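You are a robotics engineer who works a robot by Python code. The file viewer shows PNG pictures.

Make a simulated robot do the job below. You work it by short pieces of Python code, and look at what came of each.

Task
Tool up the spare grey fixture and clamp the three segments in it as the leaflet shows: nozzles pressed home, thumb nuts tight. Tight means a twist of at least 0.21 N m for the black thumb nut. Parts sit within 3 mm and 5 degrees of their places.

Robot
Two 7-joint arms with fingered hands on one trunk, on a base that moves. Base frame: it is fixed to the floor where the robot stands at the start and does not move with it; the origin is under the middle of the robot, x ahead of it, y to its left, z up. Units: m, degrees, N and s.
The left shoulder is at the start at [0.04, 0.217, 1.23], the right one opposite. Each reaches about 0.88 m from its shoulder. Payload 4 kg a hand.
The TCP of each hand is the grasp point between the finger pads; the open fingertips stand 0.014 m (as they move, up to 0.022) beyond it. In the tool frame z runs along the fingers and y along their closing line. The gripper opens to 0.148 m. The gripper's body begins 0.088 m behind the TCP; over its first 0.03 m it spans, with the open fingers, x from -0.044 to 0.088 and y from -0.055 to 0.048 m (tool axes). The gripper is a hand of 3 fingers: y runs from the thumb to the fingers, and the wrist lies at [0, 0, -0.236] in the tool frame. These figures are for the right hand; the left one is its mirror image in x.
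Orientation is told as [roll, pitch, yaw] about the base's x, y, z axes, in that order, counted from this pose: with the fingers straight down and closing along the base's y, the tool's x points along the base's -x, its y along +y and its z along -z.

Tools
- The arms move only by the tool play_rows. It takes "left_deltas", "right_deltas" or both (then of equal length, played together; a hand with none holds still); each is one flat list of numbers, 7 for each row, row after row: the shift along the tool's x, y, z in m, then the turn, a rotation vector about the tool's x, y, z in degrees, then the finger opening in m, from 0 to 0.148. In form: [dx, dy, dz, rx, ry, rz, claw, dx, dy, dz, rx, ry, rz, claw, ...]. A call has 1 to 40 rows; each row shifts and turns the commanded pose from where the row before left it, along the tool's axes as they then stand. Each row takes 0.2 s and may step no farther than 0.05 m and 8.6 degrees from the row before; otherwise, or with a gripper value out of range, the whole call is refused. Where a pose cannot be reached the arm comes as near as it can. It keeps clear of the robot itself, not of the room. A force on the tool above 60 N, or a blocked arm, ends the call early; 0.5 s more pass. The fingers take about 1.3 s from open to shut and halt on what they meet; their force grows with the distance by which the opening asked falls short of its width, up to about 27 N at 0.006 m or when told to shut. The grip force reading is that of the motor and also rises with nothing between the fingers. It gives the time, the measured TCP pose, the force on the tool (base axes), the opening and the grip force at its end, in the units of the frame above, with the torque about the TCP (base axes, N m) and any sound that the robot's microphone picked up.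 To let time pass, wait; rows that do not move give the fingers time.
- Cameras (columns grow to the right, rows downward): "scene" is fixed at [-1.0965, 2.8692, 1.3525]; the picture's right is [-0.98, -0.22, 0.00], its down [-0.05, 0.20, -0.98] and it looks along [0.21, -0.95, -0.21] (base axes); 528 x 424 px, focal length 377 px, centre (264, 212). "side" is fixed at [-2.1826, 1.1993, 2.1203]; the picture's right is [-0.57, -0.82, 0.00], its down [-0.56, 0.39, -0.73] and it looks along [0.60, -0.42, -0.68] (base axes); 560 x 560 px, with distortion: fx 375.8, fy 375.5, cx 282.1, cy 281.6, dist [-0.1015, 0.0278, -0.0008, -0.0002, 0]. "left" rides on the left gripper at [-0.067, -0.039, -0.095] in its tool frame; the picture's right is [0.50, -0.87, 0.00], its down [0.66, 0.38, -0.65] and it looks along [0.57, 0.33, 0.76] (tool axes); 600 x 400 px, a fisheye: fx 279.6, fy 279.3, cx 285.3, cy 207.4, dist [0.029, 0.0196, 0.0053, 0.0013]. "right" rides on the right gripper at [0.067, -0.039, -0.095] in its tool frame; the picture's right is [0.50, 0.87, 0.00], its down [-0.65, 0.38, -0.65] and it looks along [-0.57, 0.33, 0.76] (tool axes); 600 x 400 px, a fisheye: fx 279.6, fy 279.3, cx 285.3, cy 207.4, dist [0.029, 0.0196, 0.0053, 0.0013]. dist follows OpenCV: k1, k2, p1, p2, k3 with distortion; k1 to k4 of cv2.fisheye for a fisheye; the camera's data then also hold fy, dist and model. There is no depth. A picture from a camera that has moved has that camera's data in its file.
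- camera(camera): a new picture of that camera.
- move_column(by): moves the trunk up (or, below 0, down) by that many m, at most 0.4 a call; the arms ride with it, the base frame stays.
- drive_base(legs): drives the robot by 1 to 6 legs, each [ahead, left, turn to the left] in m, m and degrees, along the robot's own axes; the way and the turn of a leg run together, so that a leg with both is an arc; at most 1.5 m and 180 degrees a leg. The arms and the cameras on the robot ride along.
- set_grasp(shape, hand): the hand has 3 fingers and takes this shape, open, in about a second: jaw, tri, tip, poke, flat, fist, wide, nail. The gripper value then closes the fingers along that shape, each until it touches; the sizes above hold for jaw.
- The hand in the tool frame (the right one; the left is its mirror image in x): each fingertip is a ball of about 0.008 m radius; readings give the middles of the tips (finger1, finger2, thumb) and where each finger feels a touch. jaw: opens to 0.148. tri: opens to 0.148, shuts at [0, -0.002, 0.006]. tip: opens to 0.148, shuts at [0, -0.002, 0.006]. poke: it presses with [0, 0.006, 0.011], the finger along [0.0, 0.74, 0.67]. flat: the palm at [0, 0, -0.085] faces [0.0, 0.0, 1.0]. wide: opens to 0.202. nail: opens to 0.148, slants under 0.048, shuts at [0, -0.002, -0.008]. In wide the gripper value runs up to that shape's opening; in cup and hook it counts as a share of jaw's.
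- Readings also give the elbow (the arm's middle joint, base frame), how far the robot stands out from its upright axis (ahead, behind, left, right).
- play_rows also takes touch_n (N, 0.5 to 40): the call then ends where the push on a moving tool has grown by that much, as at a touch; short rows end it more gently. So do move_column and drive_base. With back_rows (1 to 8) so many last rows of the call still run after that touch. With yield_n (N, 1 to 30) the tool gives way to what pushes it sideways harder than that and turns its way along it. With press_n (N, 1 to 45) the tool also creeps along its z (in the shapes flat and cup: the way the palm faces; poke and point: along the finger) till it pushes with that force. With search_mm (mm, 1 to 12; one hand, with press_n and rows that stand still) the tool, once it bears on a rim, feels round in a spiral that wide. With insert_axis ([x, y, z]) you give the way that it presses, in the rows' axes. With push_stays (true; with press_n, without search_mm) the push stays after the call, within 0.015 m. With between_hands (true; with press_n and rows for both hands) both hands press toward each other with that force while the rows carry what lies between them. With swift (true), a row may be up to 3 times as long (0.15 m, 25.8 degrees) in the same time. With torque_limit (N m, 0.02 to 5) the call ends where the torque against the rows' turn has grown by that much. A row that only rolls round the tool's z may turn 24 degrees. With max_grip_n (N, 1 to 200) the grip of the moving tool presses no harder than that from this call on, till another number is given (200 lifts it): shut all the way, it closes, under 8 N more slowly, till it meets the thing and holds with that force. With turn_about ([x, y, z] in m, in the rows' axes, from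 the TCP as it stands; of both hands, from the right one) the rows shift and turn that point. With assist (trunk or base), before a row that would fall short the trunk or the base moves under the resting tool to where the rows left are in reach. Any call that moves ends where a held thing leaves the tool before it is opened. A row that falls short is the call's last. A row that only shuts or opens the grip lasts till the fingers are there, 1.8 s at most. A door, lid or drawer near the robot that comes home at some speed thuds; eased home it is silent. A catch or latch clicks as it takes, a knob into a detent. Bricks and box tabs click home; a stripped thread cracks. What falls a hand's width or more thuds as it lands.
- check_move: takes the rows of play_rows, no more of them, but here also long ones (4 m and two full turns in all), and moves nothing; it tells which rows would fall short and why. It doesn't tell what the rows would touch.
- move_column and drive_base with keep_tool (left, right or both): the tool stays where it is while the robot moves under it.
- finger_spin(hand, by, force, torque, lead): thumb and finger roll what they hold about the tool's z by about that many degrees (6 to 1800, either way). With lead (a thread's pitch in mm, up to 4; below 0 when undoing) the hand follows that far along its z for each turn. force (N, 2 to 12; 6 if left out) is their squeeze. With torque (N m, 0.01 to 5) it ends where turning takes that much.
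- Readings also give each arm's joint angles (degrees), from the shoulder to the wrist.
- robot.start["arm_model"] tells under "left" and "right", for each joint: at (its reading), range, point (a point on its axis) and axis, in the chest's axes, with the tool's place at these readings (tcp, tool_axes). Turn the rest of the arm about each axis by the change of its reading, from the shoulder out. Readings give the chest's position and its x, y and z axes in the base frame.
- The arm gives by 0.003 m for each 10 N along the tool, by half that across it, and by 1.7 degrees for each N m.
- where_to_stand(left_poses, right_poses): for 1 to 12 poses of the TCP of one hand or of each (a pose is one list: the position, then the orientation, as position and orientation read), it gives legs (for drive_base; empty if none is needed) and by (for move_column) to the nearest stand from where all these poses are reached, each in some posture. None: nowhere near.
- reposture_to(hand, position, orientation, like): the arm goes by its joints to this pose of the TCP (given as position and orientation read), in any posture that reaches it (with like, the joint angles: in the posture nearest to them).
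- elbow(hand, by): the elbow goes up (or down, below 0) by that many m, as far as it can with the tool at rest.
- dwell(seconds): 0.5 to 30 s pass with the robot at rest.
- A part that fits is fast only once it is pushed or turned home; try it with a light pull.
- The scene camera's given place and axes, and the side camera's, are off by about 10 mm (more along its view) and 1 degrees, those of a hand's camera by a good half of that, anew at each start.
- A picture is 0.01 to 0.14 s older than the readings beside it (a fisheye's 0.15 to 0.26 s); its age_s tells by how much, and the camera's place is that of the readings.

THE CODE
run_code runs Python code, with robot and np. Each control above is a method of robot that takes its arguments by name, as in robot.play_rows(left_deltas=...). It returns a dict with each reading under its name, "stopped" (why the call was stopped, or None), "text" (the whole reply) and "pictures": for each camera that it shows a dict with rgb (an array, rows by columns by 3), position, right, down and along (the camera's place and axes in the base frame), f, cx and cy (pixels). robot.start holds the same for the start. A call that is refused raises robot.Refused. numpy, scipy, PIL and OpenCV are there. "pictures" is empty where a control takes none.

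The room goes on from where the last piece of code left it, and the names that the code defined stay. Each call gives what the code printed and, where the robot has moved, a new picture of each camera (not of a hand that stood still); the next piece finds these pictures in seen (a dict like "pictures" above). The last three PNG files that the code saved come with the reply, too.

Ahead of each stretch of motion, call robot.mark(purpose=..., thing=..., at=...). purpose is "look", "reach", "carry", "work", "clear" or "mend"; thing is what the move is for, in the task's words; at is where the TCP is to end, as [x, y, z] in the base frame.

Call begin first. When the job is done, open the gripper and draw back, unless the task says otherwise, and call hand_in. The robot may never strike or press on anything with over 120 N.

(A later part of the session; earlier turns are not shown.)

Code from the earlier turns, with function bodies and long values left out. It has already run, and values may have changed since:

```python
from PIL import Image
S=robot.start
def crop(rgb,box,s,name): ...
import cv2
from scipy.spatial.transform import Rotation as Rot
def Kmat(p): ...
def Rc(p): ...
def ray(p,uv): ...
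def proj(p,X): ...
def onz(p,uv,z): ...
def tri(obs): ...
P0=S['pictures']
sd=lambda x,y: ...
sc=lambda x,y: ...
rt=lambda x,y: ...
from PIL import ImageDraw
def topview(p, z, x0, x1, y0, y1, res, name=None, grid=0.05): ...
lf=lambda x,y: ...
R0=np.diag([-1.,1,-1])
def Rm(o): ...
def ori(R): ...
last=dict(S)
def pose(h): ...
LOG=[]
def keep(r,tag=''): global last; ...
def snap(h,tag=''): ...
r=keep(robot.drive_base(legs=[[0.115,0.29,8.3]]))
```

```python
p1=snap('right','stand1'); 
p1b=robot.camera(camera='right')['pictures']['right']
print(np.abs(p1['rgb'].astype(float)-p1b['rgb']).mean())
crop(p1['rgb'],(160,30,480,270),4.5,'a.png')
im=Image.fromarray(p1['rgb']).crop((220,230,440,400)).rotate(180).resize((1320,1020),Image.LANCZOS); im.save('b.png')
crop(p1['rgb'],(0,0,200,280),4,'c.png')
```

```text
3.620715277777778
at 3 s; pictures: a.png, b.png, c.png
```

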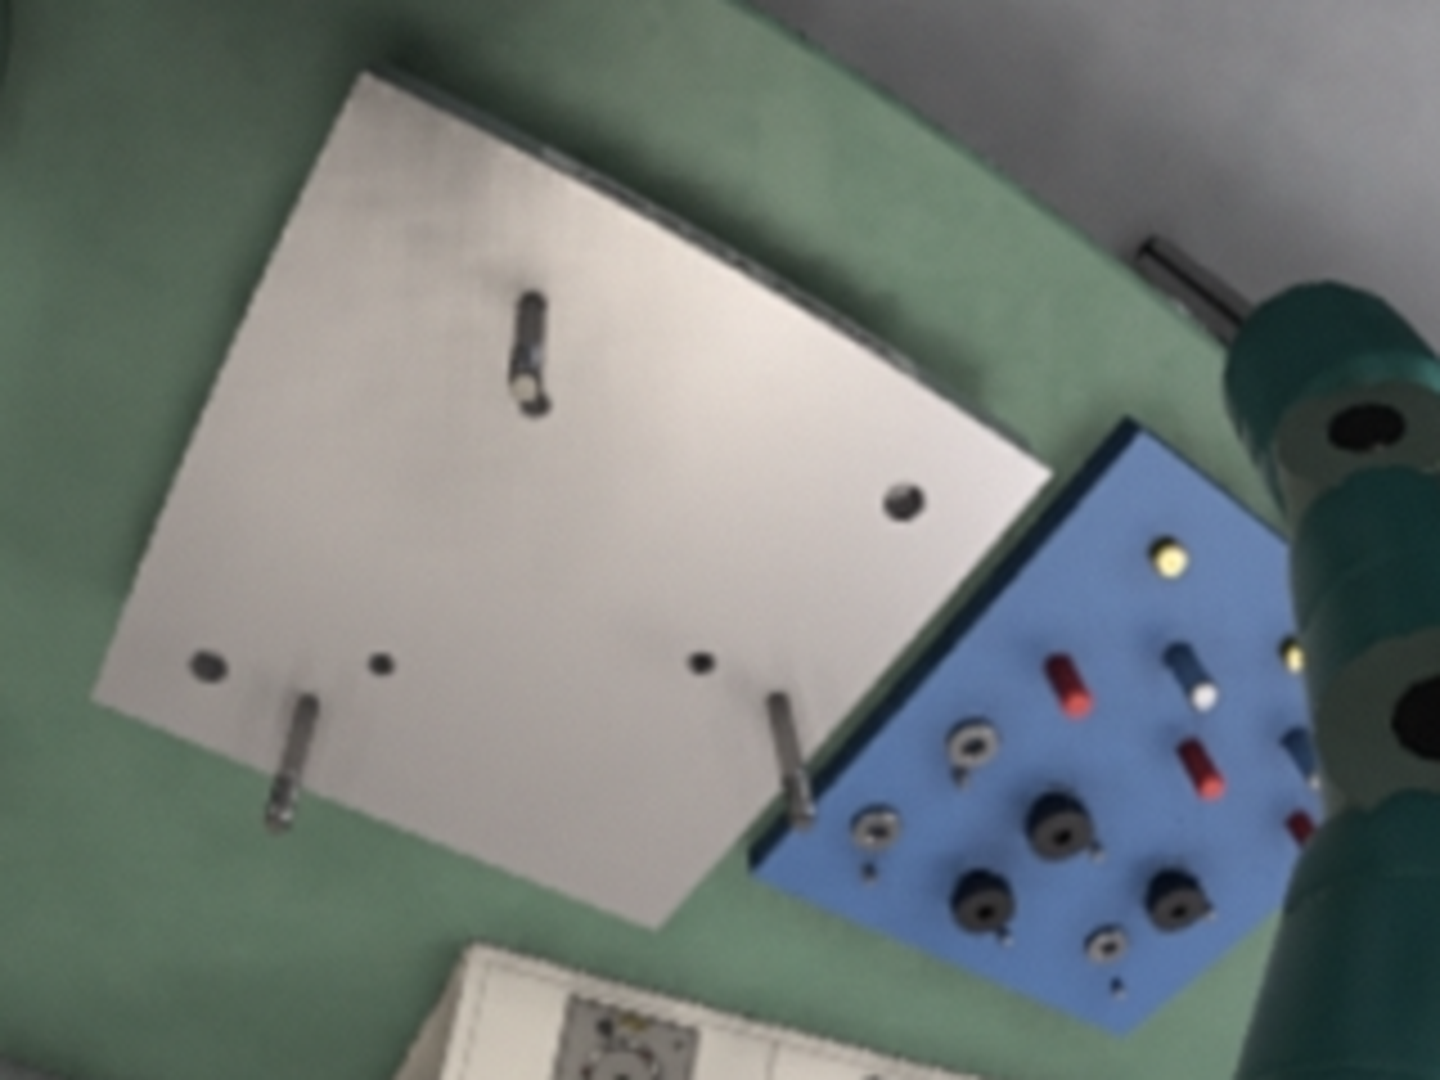

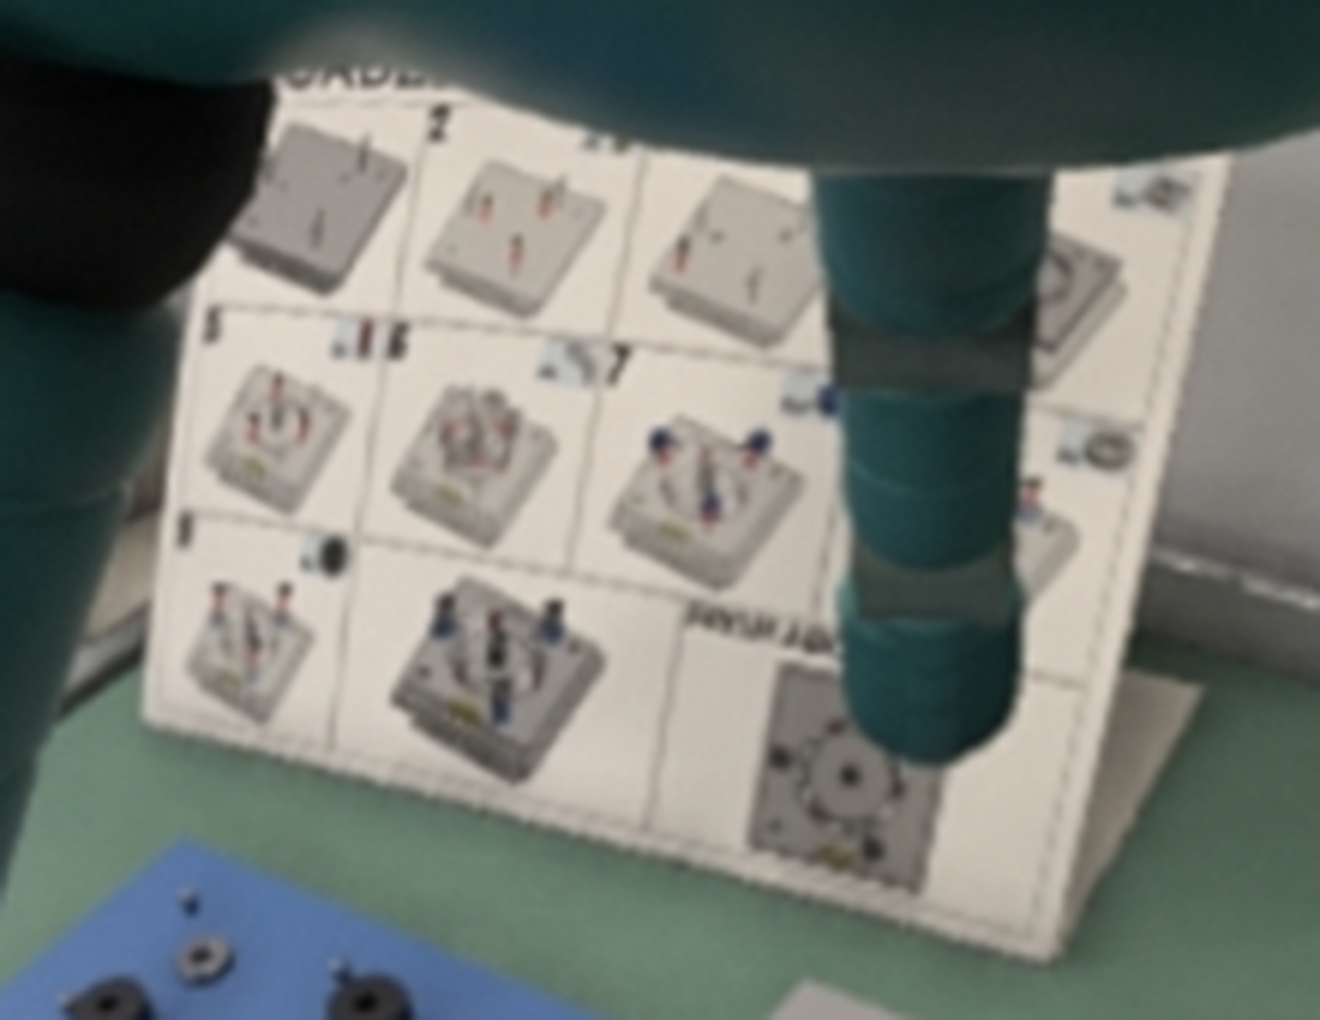

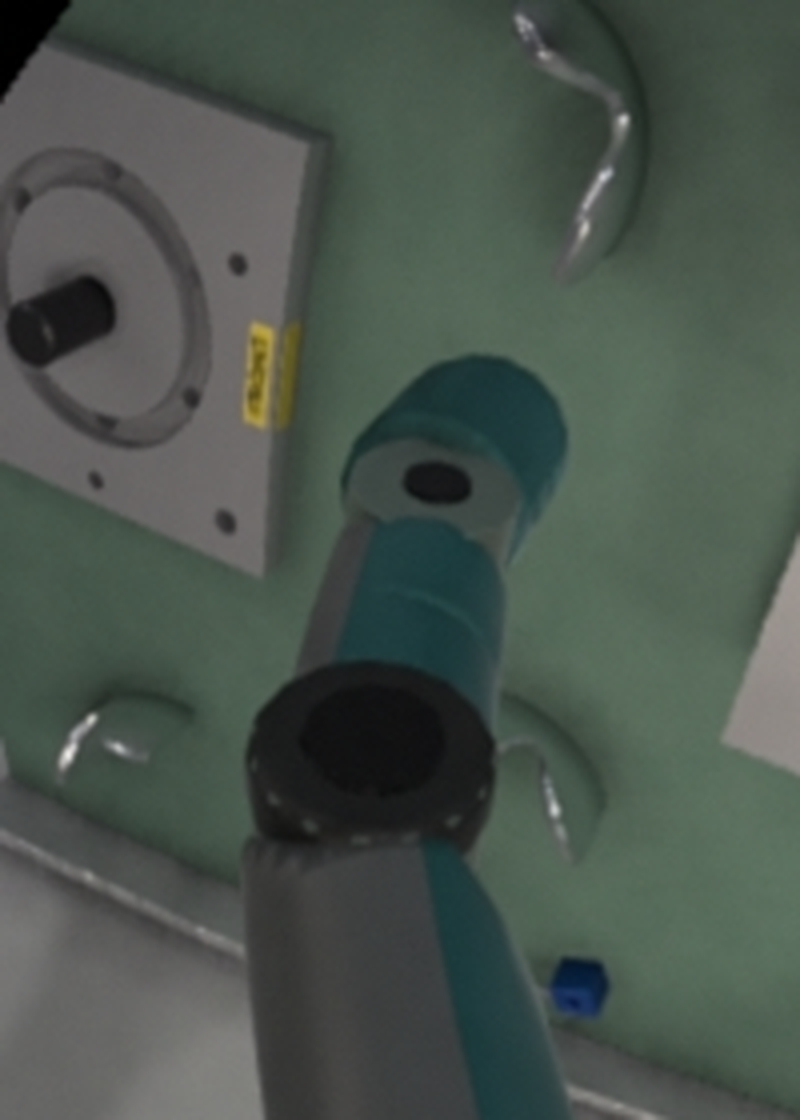

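```python
def snap(h,tag='',n=6):
    ims=[]
    for i in range(n):
        r=robot.camera(camera=h); ims.append(r['pictures'][h]['rgb'].astype(np.float32))
    p=dict(r['pictures'][h]); p['tag']=tag; p['hand']=h
    p['f32']=np.mean(ims,0); p['rgb']=np.clip(p['f32']+.5,0,255).astype(np.uint8)
    if h in('left','right'):
        p['tcp']=np.array(last[h+'_position']); p['R']=Rm(last[h+'_orientation']); p['tips']=last.get(h+'_fingertips')
    LOG.append(p); return p
LOG.pop(); p1=snap('right','stand1')
a1=lambda x,y:(p1,(160+x/4.5-.5,30+y/4.5-.5)); b1=lambda x,y:(p1,(440-x/6-.5,400-y/6-.5)); c1=lambda x,y:(p1,(x/4-.5,y/4-.5))
rt=lambda x,y:(P0['right'],(100+x/3-.5,50+y/3-.5))
print('leaf BR',tri([rt(838,748),a1(470,943)]))
print('leaf BL',onz(*b1(143,718),0.84))
print('plate nr',tri([rt(918,505),a1(363,74)]))
print('plate fr',tri([rt(735,712),a1(91,696)]))
print('hole big fr',tri([rt(795,695),a1(209,666)]))
print('hole small fr',tri([rt(872,686),a1(381,664)]))
print('hole small n',tri([rt(963,598),a1(535,403)]))
print('stud top fr',tri([rt(853,771),a1(278,824)]))
print('spare holes',tri([rt(414,487),c1(237,264)]),tri([rt(374,606),c1(225,521)]),tri([rt(266,584),c1(96,480)]))
print('nozzle2',tri([rt(469,746),c1(574,1002)]))
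def rows_from(p0,Rr0,poses):
    out=[]; p,R=p0,Rr0
    for q,Q,c in poses:
        d=R.T@(q-p); rv=Rot.from_matrix(R.T@Q).as_rotvec(degrees=True)
        out+= [*map(float,d),*map(float,rv),float(c)]; p,R=q,Q
    return out
def Rz(a): return Rot.from_euler('z',a,degrees=True).as_matrix()
def Rax(ax,a): ax=np.array(ax,float); return Rot.from_rotvec(ax/np.linalg.norm(ax)*a,degrees=True).as_matrix()
def Rdown(yaw): return Rz(yaw)@R0
CAM={}
for h in('left','right'):
    p=[q for q in LOG if q['hand']==h][0]
    CAM[h]=(p['R'].T@(p['position']-p['tcp']),p['R'].T@Rc(p)); print(h,CAM[h])
```

```text
leaf BR (array([0.7654, 0.5844, 0.8453]), [0.7, 0.9])
leaf BL [0.6579 1.0047 0.84  ]
plate nr (array([0.4717, 0.3457, 0.9096]), [2.0, 3.0])
plate fr (array([0.6849, 0.3782, 0.9117]), [0.3, 0.5])
hole big fr (array([0.6505, 0.4059, 0.9099]), [0.3, 0.4])
hole small fr (array([0.6153, 0.4501, 0.911 ]), [0.4, 0.6])
hole small n (array([0.5154, 0.4352, 0.9115]), [0.4, 0.7])
stud top fr (array([0.6434, 0.4405, 0.9682]), [0.2, 0.2])
spare holes (array([0.6473, 0.1099, 0.8585]), [0.2, 0.3]) (array([0.7669, 0.1298, 0.8579]), [0.1, 0.2]) (array([0.7881, 0.054 , 0.8568]), [0.1, 0.1])
nozzle2 (array([1.2026, 0.3936, 0.6811]), [2.9, 3.4])
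left (array([-0.0681, -0.0382, -0.0935]), array([[ 0.5002,  0.6572,  0.5638],
       [-0.8659,  0.3782,  0.3273],
       [ 0.002 , -0.652 ,  0.7583]]))
right (array([ 0.0665, -0.0402, -0.0944]), array([[ 0.5001, -0.6547, -0.5669],
       [ 0.866 ,  0.3782,  0.3272],
       [ 0.0002, -0.6545,  0.756 ]]))
at 3 s; pictures: none, as the robot has not moved
```

```python
from scipy.spatial.transform import Slerp
CMD={}  # last commanded pose (pos,R,claw)
CLAW={'left':0.148,'right':0.148}
def gen(h,wps,v=0.04,w=8.0,blend=0.04,claw=None,start=None,ease=True):
    """wps: list of (pos,R[,claw]); smooth path through them; returns list of (pos,R,claw)"""
    p0,Rr0=start if start is not None else pose(h)
    pts=[(np.array(p0,float),Rr0,CLAW[h])]
    for wp in wps:
        c=wp[2] if len(wp)>2 and wp[2] is not None else (claw if claw is not None else pts[-1][2])
        pts.append((np.array(wp[0],float),wp[1] if wp[1] is not None else pts[-1][1],c))
    n=len(pts)-1; N=200
    P=[];Q=[];C=[]
    sl=Slerp(np.arange(n+1),Rot.from_matrix([q[1] for q in pts]))
    PP=np.array([q[0] for q in pts]); CC=np.array([q[2] for q in pts])
    L=np.linalg.norm(np.diff(PP,axis=0),axis=1)
    def lin(t): return np.array([np.interp(t,np.arange(n+1),PP[:,k]) for k in range(3)]).T
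    t=np.linspace(0,n,n*N+1); P=lin(t)
    for i in range(1,n):
        b=blend[i-1] if isinstance(blend,(list,tuple)) else blend
        if b<=0 or L[i-1]<1e-6 or L[i]<1e-6: continue
        a0=min(b/L[i-1],0.5); a1_=min(b/L[i],0.5)
        A=lin(np.array([i-a0]))[0]; B=lin(np.array([i+a1_]))[0]
        m=(t>=i-a0)&(t<=i+a1_); u=np.where(t[m]<i,0.5*(t[m]-(i-a0))/a0,0.5+0.5*(t[m]-i)/a1_)[:,None]
        P[m]=(1-u)**2*A+2*u*(1-u)*PP[i]+u**2*B
    Q=sl(t); C=np.interp(t,np.arange(n+1),CC)
    dp=np.linalg.norm(np.diff(P,axis=0),axis=1); dq=np.degrees((Q[:-1].inv()*Q[1:]).magnitude())
    s=np.r_[0,np.cumsum(np.maximum(np.maximum(dp/v,dq/w),1e-9))]
    T=s[-1]
    if ease and T>1.5:
        m=int(np.ceil(T+1.0)); wts=np.ones(m); wts[0]=0.5; wts[-1]=0.5
    else:
        m=max(1,int(np.ceil(T-1e-6))); wts=np.ones(m)
    ss=np.cumsum(wts)/wts.sum()*T
    tt=np.clip(np.interp(ss,s,t),0,n)
    Pn=np.array([np.interp(tt,t,P[:,k]) for k in range(3)]).T
    return [(Pn[i],sl(tt[i]).as_matrix(),float(np.interp(tt[i],t,C))) for i in range(m)]
def brief(r,h):
    s='t=%.1f %s pos=%s ori=%s F=%s T=%s w=%.4f g=%.1f'%(r['time_s'],h,r[h+'_position'],r[h+'_orientation'],r[h+'_wrist_force'],r[h+'_ft_torque'],r[h+'_gripper_width'],r[h+'_gripper_force'])
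    known=('time_s','left_','right_','trunk travel','robot x','stands out','chest ')
    extra=[l for l in r['text'].split('\n') if not l.startswith(known) or (l.startswith(h) and not any(l.startswith(h+'_'+k) for k in('position','orientation','wrist_force:','ft_torque','gripper_','shape','fingertips:','joint','elbow')))]
    print(s,'| stopped:',r['stopped'],'| J',r[h+'_joint angles'],*(['\n   '+e for e in extra]))
def play(h,poses,quiet=False,start=None,**kw):
    p0,Rr0=start if start is not None else pose(h)
    rows=rows_from(p0,Rr0,poses)
    r=None
    for i in range(0,len(rows),280):
        r=keep(robot.play_rows(**{h+'_deltas':rows[i:i+280]},**kw))
        if r['stopped']: break
    CLAW[h]=poses[-1][2]
    if not quiet: brief(r,h)
    return r
def check(h,poses,start=None):
    p0,Rr0=start if start is not None else pose(h)
    if len(poses)>40: poses=poses[1::2]+[poses[-1]]
    r=robot.check_move(**{h+'_deltas':rows_from(p0,Rr0,poses)}); print(r['text']); return r
def go(h,wps,v=0.04,w=8.0,blend=0.04,claw=None,**kw):
    return play(h,gen(h,wps,v,w,blend,claw),**kw)
def view_pose(h,target,dist,az,down,pix=(285,140)):
    """tool pose so that target is at pixel pix, seen along azimuth az, 'down' deg below horizon, picture level"""
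    c,Rct=CAM[h]
    th=np.radians(down); a=np.radians(az)
    d=np.array([np.cos(th)*np.cos(a),np.cos(th)*np.sin(a),-np.sin(th)])
    rightw=np.array([-np.sin(a),np.cos(a),0.])   # picture is upside down
    fake=dict(P0[h]); fake.update(right=Rct[:,0],down=Rct[:,1],along=Rct[:,2])
    dt=ray(fake,pix)
    R,_=Rot.align_vectors([d,rightw],[dt,Rct[:,0]],weights=[100,1]); R=R.as_matrix()
    return np.array(target)-d*dist-R@c,R
LBR=np.array([0.7654,0.5844,0.8453]); LBL=np.array([0.6579,1.0047,0.8453])
lu=(LBR-LBL)/np.linalg.norm(LBR-LBL); laz=np.array([-lu[1],lu[0],0]); 
lv=laz*np.sin(np.radians(25.3))+np.array([0,0,np.cos(np.radians(25.3))]); ln=np.cross(lu,lv)
print(lu,lv,ln)
LC=(LBR+LBL)/2+lv*0.135
pv,Rv=view_pose('left',LC,0.27,14.3,32,pix=(285,150)); print(pv,ori(Rv))
for tip in last['left_fingertips']: print(((pv+Rv@np.array(tip))-LBR)@ln)
pa=np.array([0.43,0.80,1.075]); Ra=Rdown(-112)
ps=gen('left',[(pa,Ra),(pv,Rv)]); print(len(ps)); check('left',ps)
```

```text
[ 0.2478 -0.9688  0.    ] [0.414  0.1059 0.9041] [-0.8759 -0.224   0.4274]
[0.6554 0.7816 1.0667] [  15.4245   24.9557 -132.1832]
0.16620435604243874
0.093422125302579
0.1659172518068889
22
every row is in reach
left fingertips at the last pose, as now bent (base frame): [[0.64, 0.705, 1.042], [0.727, 0.8, 1.102], [0.605, 0.842, 1.042]]
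at 3 s; pictures: scene, side
```

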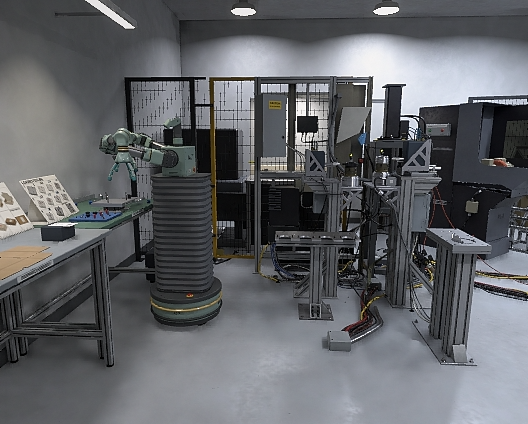

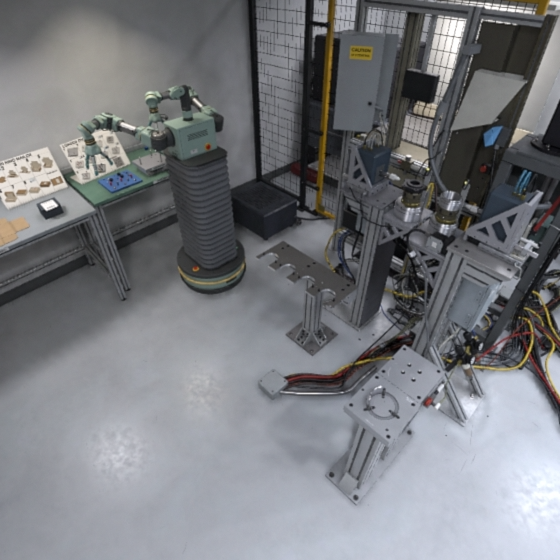

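```python
pv,Rv=view_pose('left',LC,0.255,14.3,32,pix=(285,150))
robot.mark(purpose='look',thing='the leaflet',at=[float(x) for x in pv])
go('left',[(pa,Ra)])
pt1=snap('left','tray1')
go('left',[(pv,Rv)])
pl1=snap('left','leaf1',n=10)
def planeview(p,o,u,v,u0,u1,v0,v1,res,name=None,sharp=0):
    us=np.arange(u0,u1,res); vs=np.arange(v1,v0,-res)
    V,U=np.meshgrid(vs,us,indexing='ij')
    X=o+U.ravel()[:,None]*u+V.ravel()[:,None]*v
    uv=proj(p,X).reshape(*U.shape,2).astype(np.float32)
    src=p.get('f32',p['rgb'].astype(np.float32))
    if sharp: src=src+sharp*(src-cv2.GaussianBlur(src,(0,0),1.2))
    im=np.clip(cv2.remap(src,uv[...,0],uv[...,1],cv2.INTER_LANCZOS4),0,255).astype(np.uint8)
    im=Image.fromarray(im)
    if name: im.save(name)
    return im
planeview(pl1,LBL,lu,lv,-0.01,0.45,-0.01,0.31,0.0003,'a.png',1.0)
crop(pt1['rgb'],(100,0,460,280),4,'b.png')
```

```text
t=7.5 left pos=[0.429, 0.7995, 1.0762] ori=[0.1, -0.3, -111.7] F=[0.1, -0.1, 0.3] T=[0.01, -0.01, 0.0] w=0.1479 g=0.0 | stopped: None | J [107.8, -11.9, 95.3, 107.8, 42.9, 100.6, 25.1] 
   left joints allow a turn about the tool's z of: [260.0, -190.0]
t=10.3 left pos=[0.6675, 0.7842, 1.0581] ori=[15.2, 25.1, -132.7] F=[-0.1, 0.8, 1.0] T=[0.01, 0.01, -0.03] w=0.1479 g=0.1 | stopped: None | J [70.7, -9.1, 50.7, 88.3, 90.7, 133.1, 22.6] 
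   left joints allow a turn about the tool's z of: [250.0, -140.0]
at 10 s; pictures: scene, left, side, a.png, b.png
```

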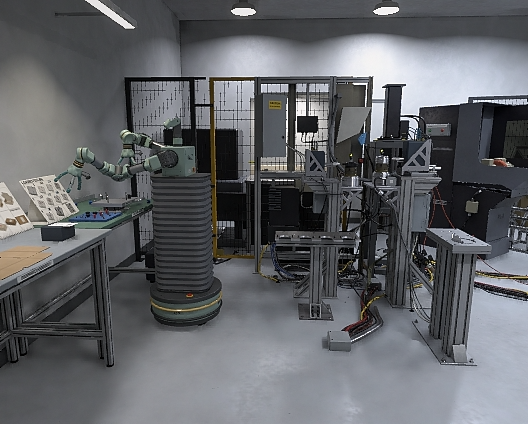

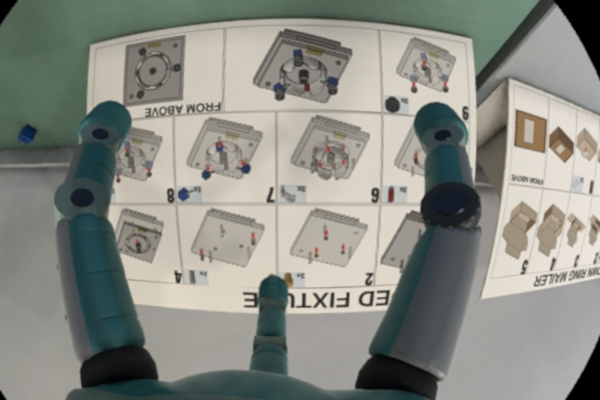

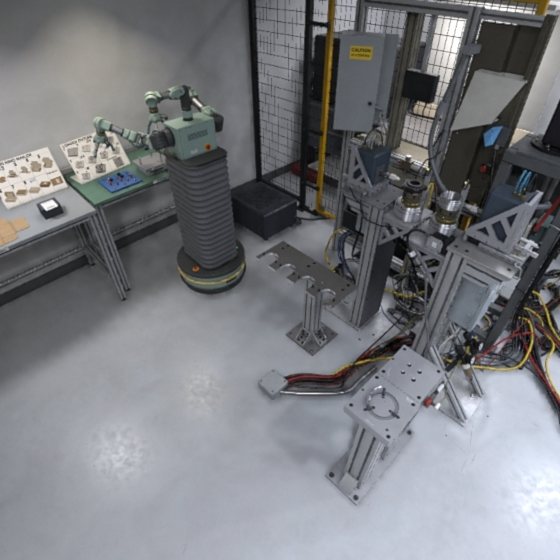

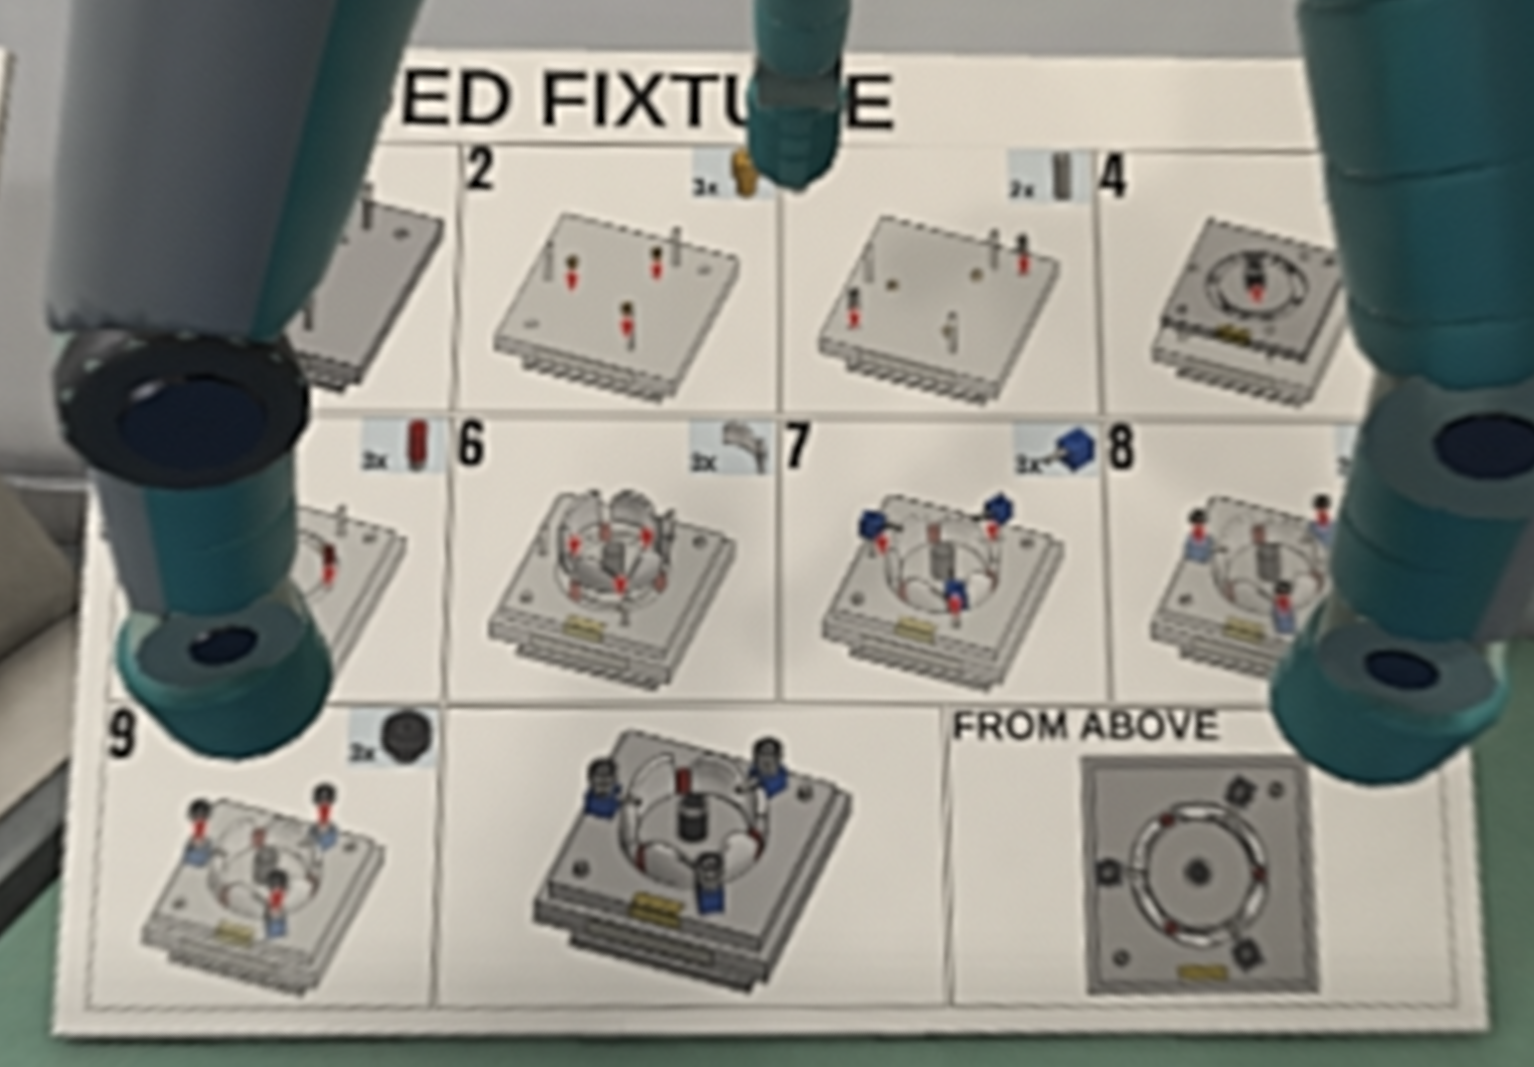

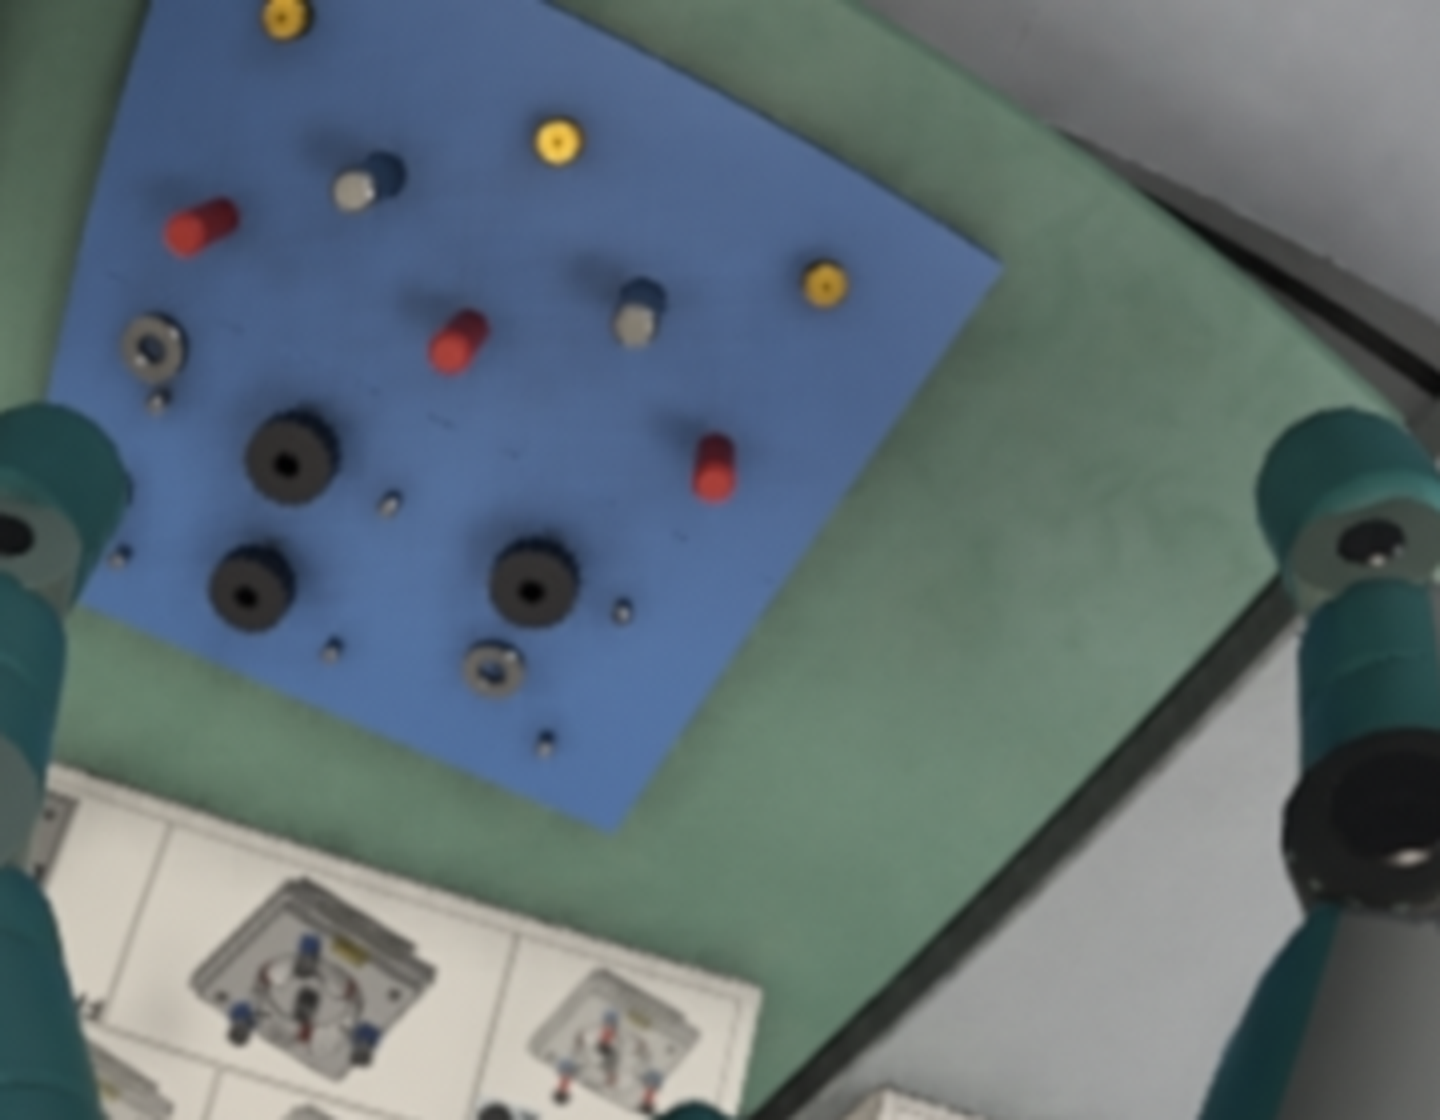

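```python
planeview(pl1,LBL,lu,lv,0.135,0.26,0.005,0.10,0.0001,'a.png',1.5)
planeview(pl1,LBL,lu,lv,0.30,0.40,0.005,0.095,0.00008,'b.png',1.5)
planeview(pl1,LBL,lu,lv,0.09,0.33,0.095,0.27,0.00016,'c.png',1.5)
```

```text
at 10 s; pictures: a.png, b.png, c.png
```

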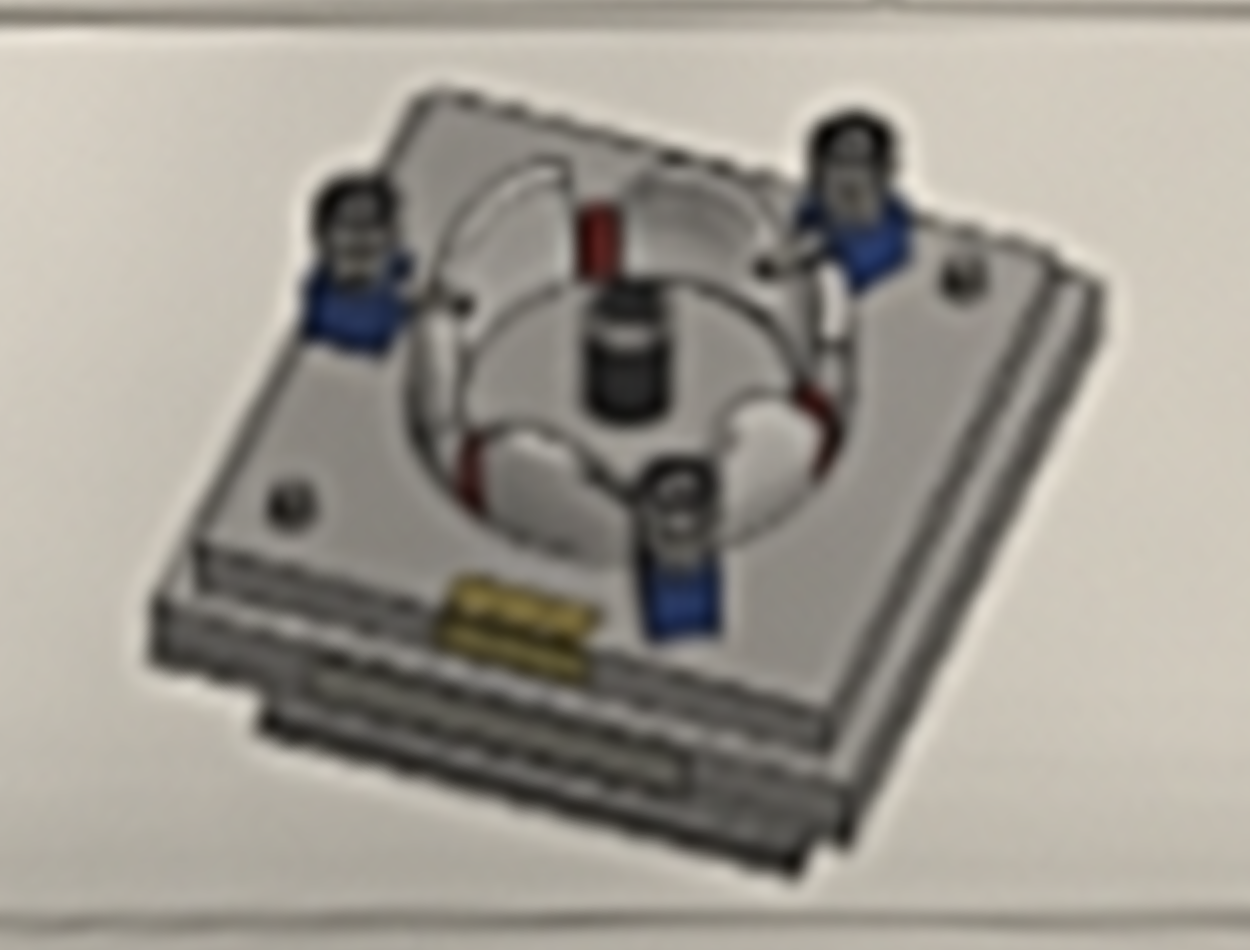

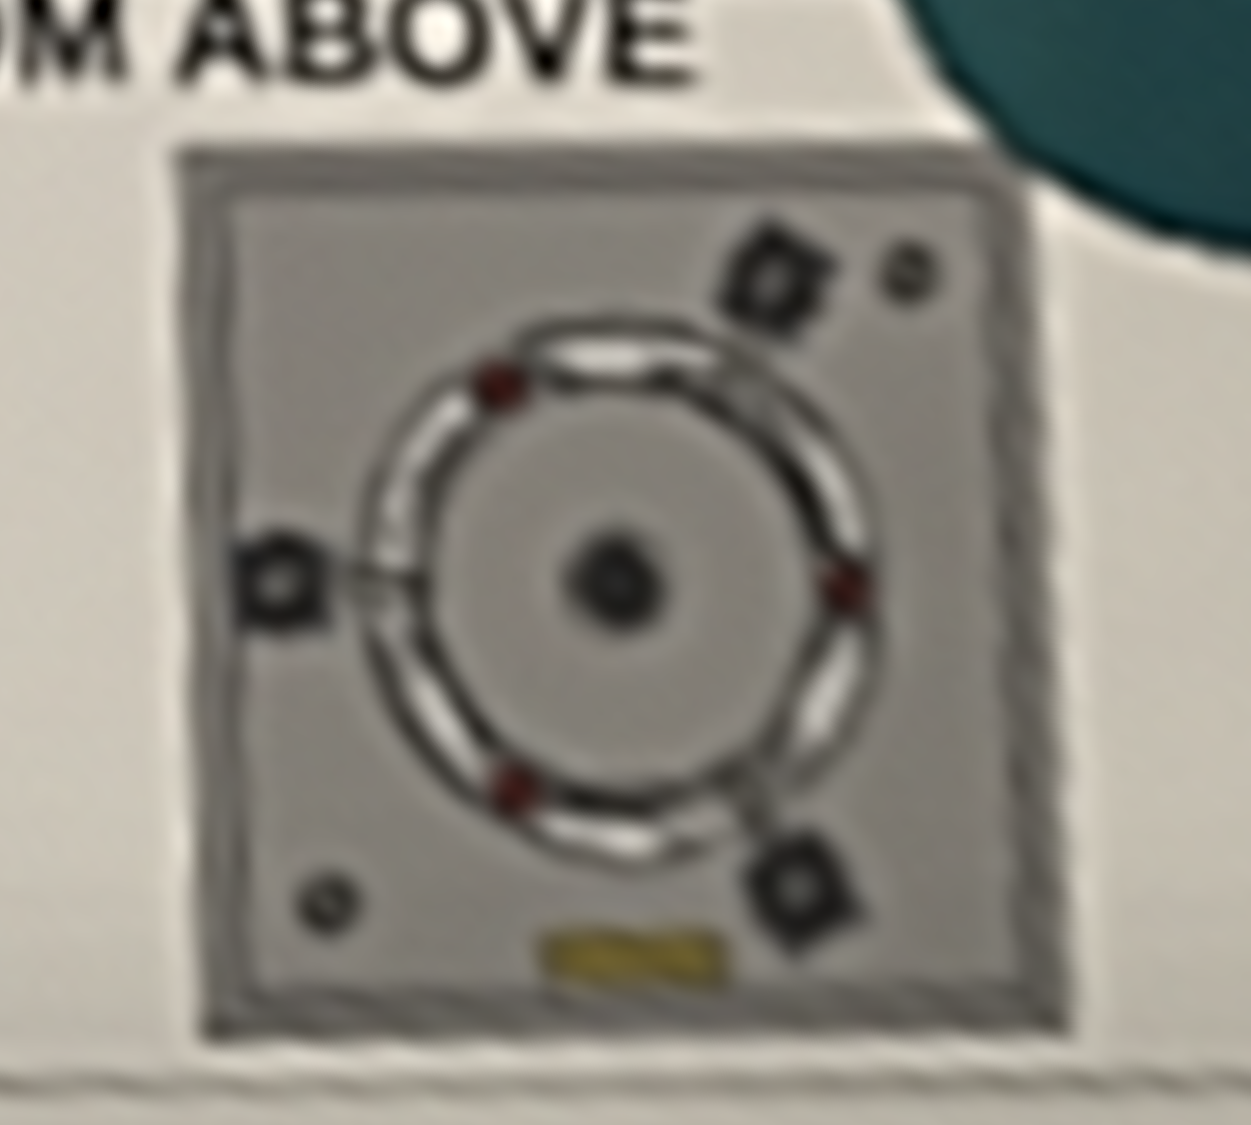

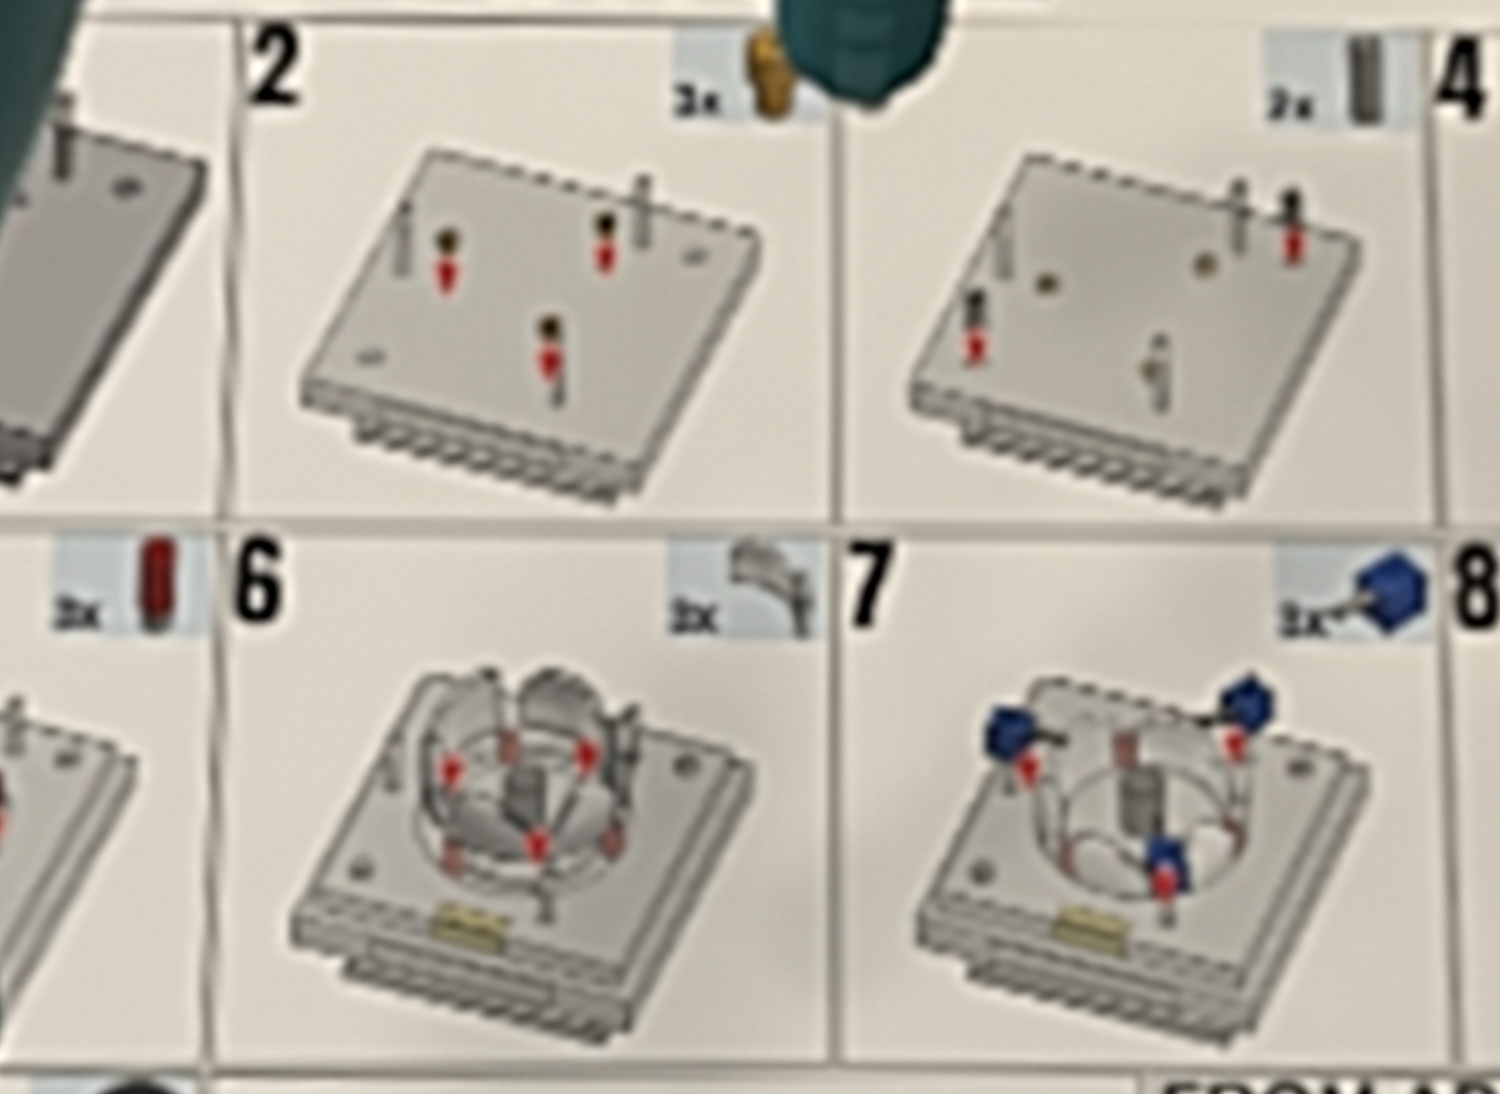

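```python
for p in LOG:
    print(p['hand'],p['tag'],p['R'].T@(p['position']-p['tcp']), Rot.from_matrix(CAM[p['hand']][1].T@p['R'].T@Rc(p)).as_rotvec(degrees=True))
def zoom(p,box,s,name=None,sharp=0.0,gain=1.0,marks=None,tick=10):
    src=p.get('f32',p['rgb'].astype(np.float32))
    if sharp: src=src+sharp*(src-cv2.GaussianBlur(src,(0,0),1.2))
    x0,y0,x1,y1=box
    U,V=np.meshgrid(x0+np.arange(int((x1-x0)*s))/s,y0+np.arange(int((y1-y0)*s))/s)
    im=cv2.remap(src,U.astype(np.float32),V.astype(np.float32),cv2.INTER_CUBIC)
    im=np.clip(im*gain,0,255).astype(np.uint8)
    im=Image.fromarray(im); d=ImageDraw.Draw(im)
    if tick:
        for x in range(int(np.ceil(x0/tick)*tick),int(x1),tick):
            d.line([((x-x0)*s,0),((x-x0)*s,6)],fill=(255,255,0)); d.text(((x-x0)*s-8,7),str(x),fill=(255,255,0))
        for y in range(int(np.ceil(y0/tick)*tick),int(y1),tick):
            d.line([(0,(y-y0)*s),(6,(y-y0)*s)],fill=(255,255,0)); d.text((8,(y-y0)*s-5),str(y),fill=(255,255,0))
    if marks is not None:
        for m in np.array(marks).reshape(-1,2):
            x,y=(m[0]-x0)*s,(m[1]-y0)*s; d.ellipse([x-1.2,y-1.2,x+1.2,y+1.2],fill=(0,255,0))
    if name: im.save(name)
    return im
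zoom(p1,(320,110,470,270),8,'a.png',0.8)
zoom(pt1,(110,0,360,220),6,'b.png',0.8)
```

```text
left start [-0.0681 -0.0382 -0.0935] [0. 0. 0.]
right start [ 0.0665 -0.0402 -0.0944] [ 0. -0. -0.]
right stand1 [ 0.0649 -0.0382 -0.0919] [ 0.038  -0.0974 -0.1929]
left tray1 [-0.0666 -0.0391 -0.0963] [-0.2311  0.1751  0.081 ]
left leaf1 [-0.0668 -0.0398 -0.0958] [-0.1066  0.0909 -0.0567]
at 10 s; pictures: a.png, b.png
```

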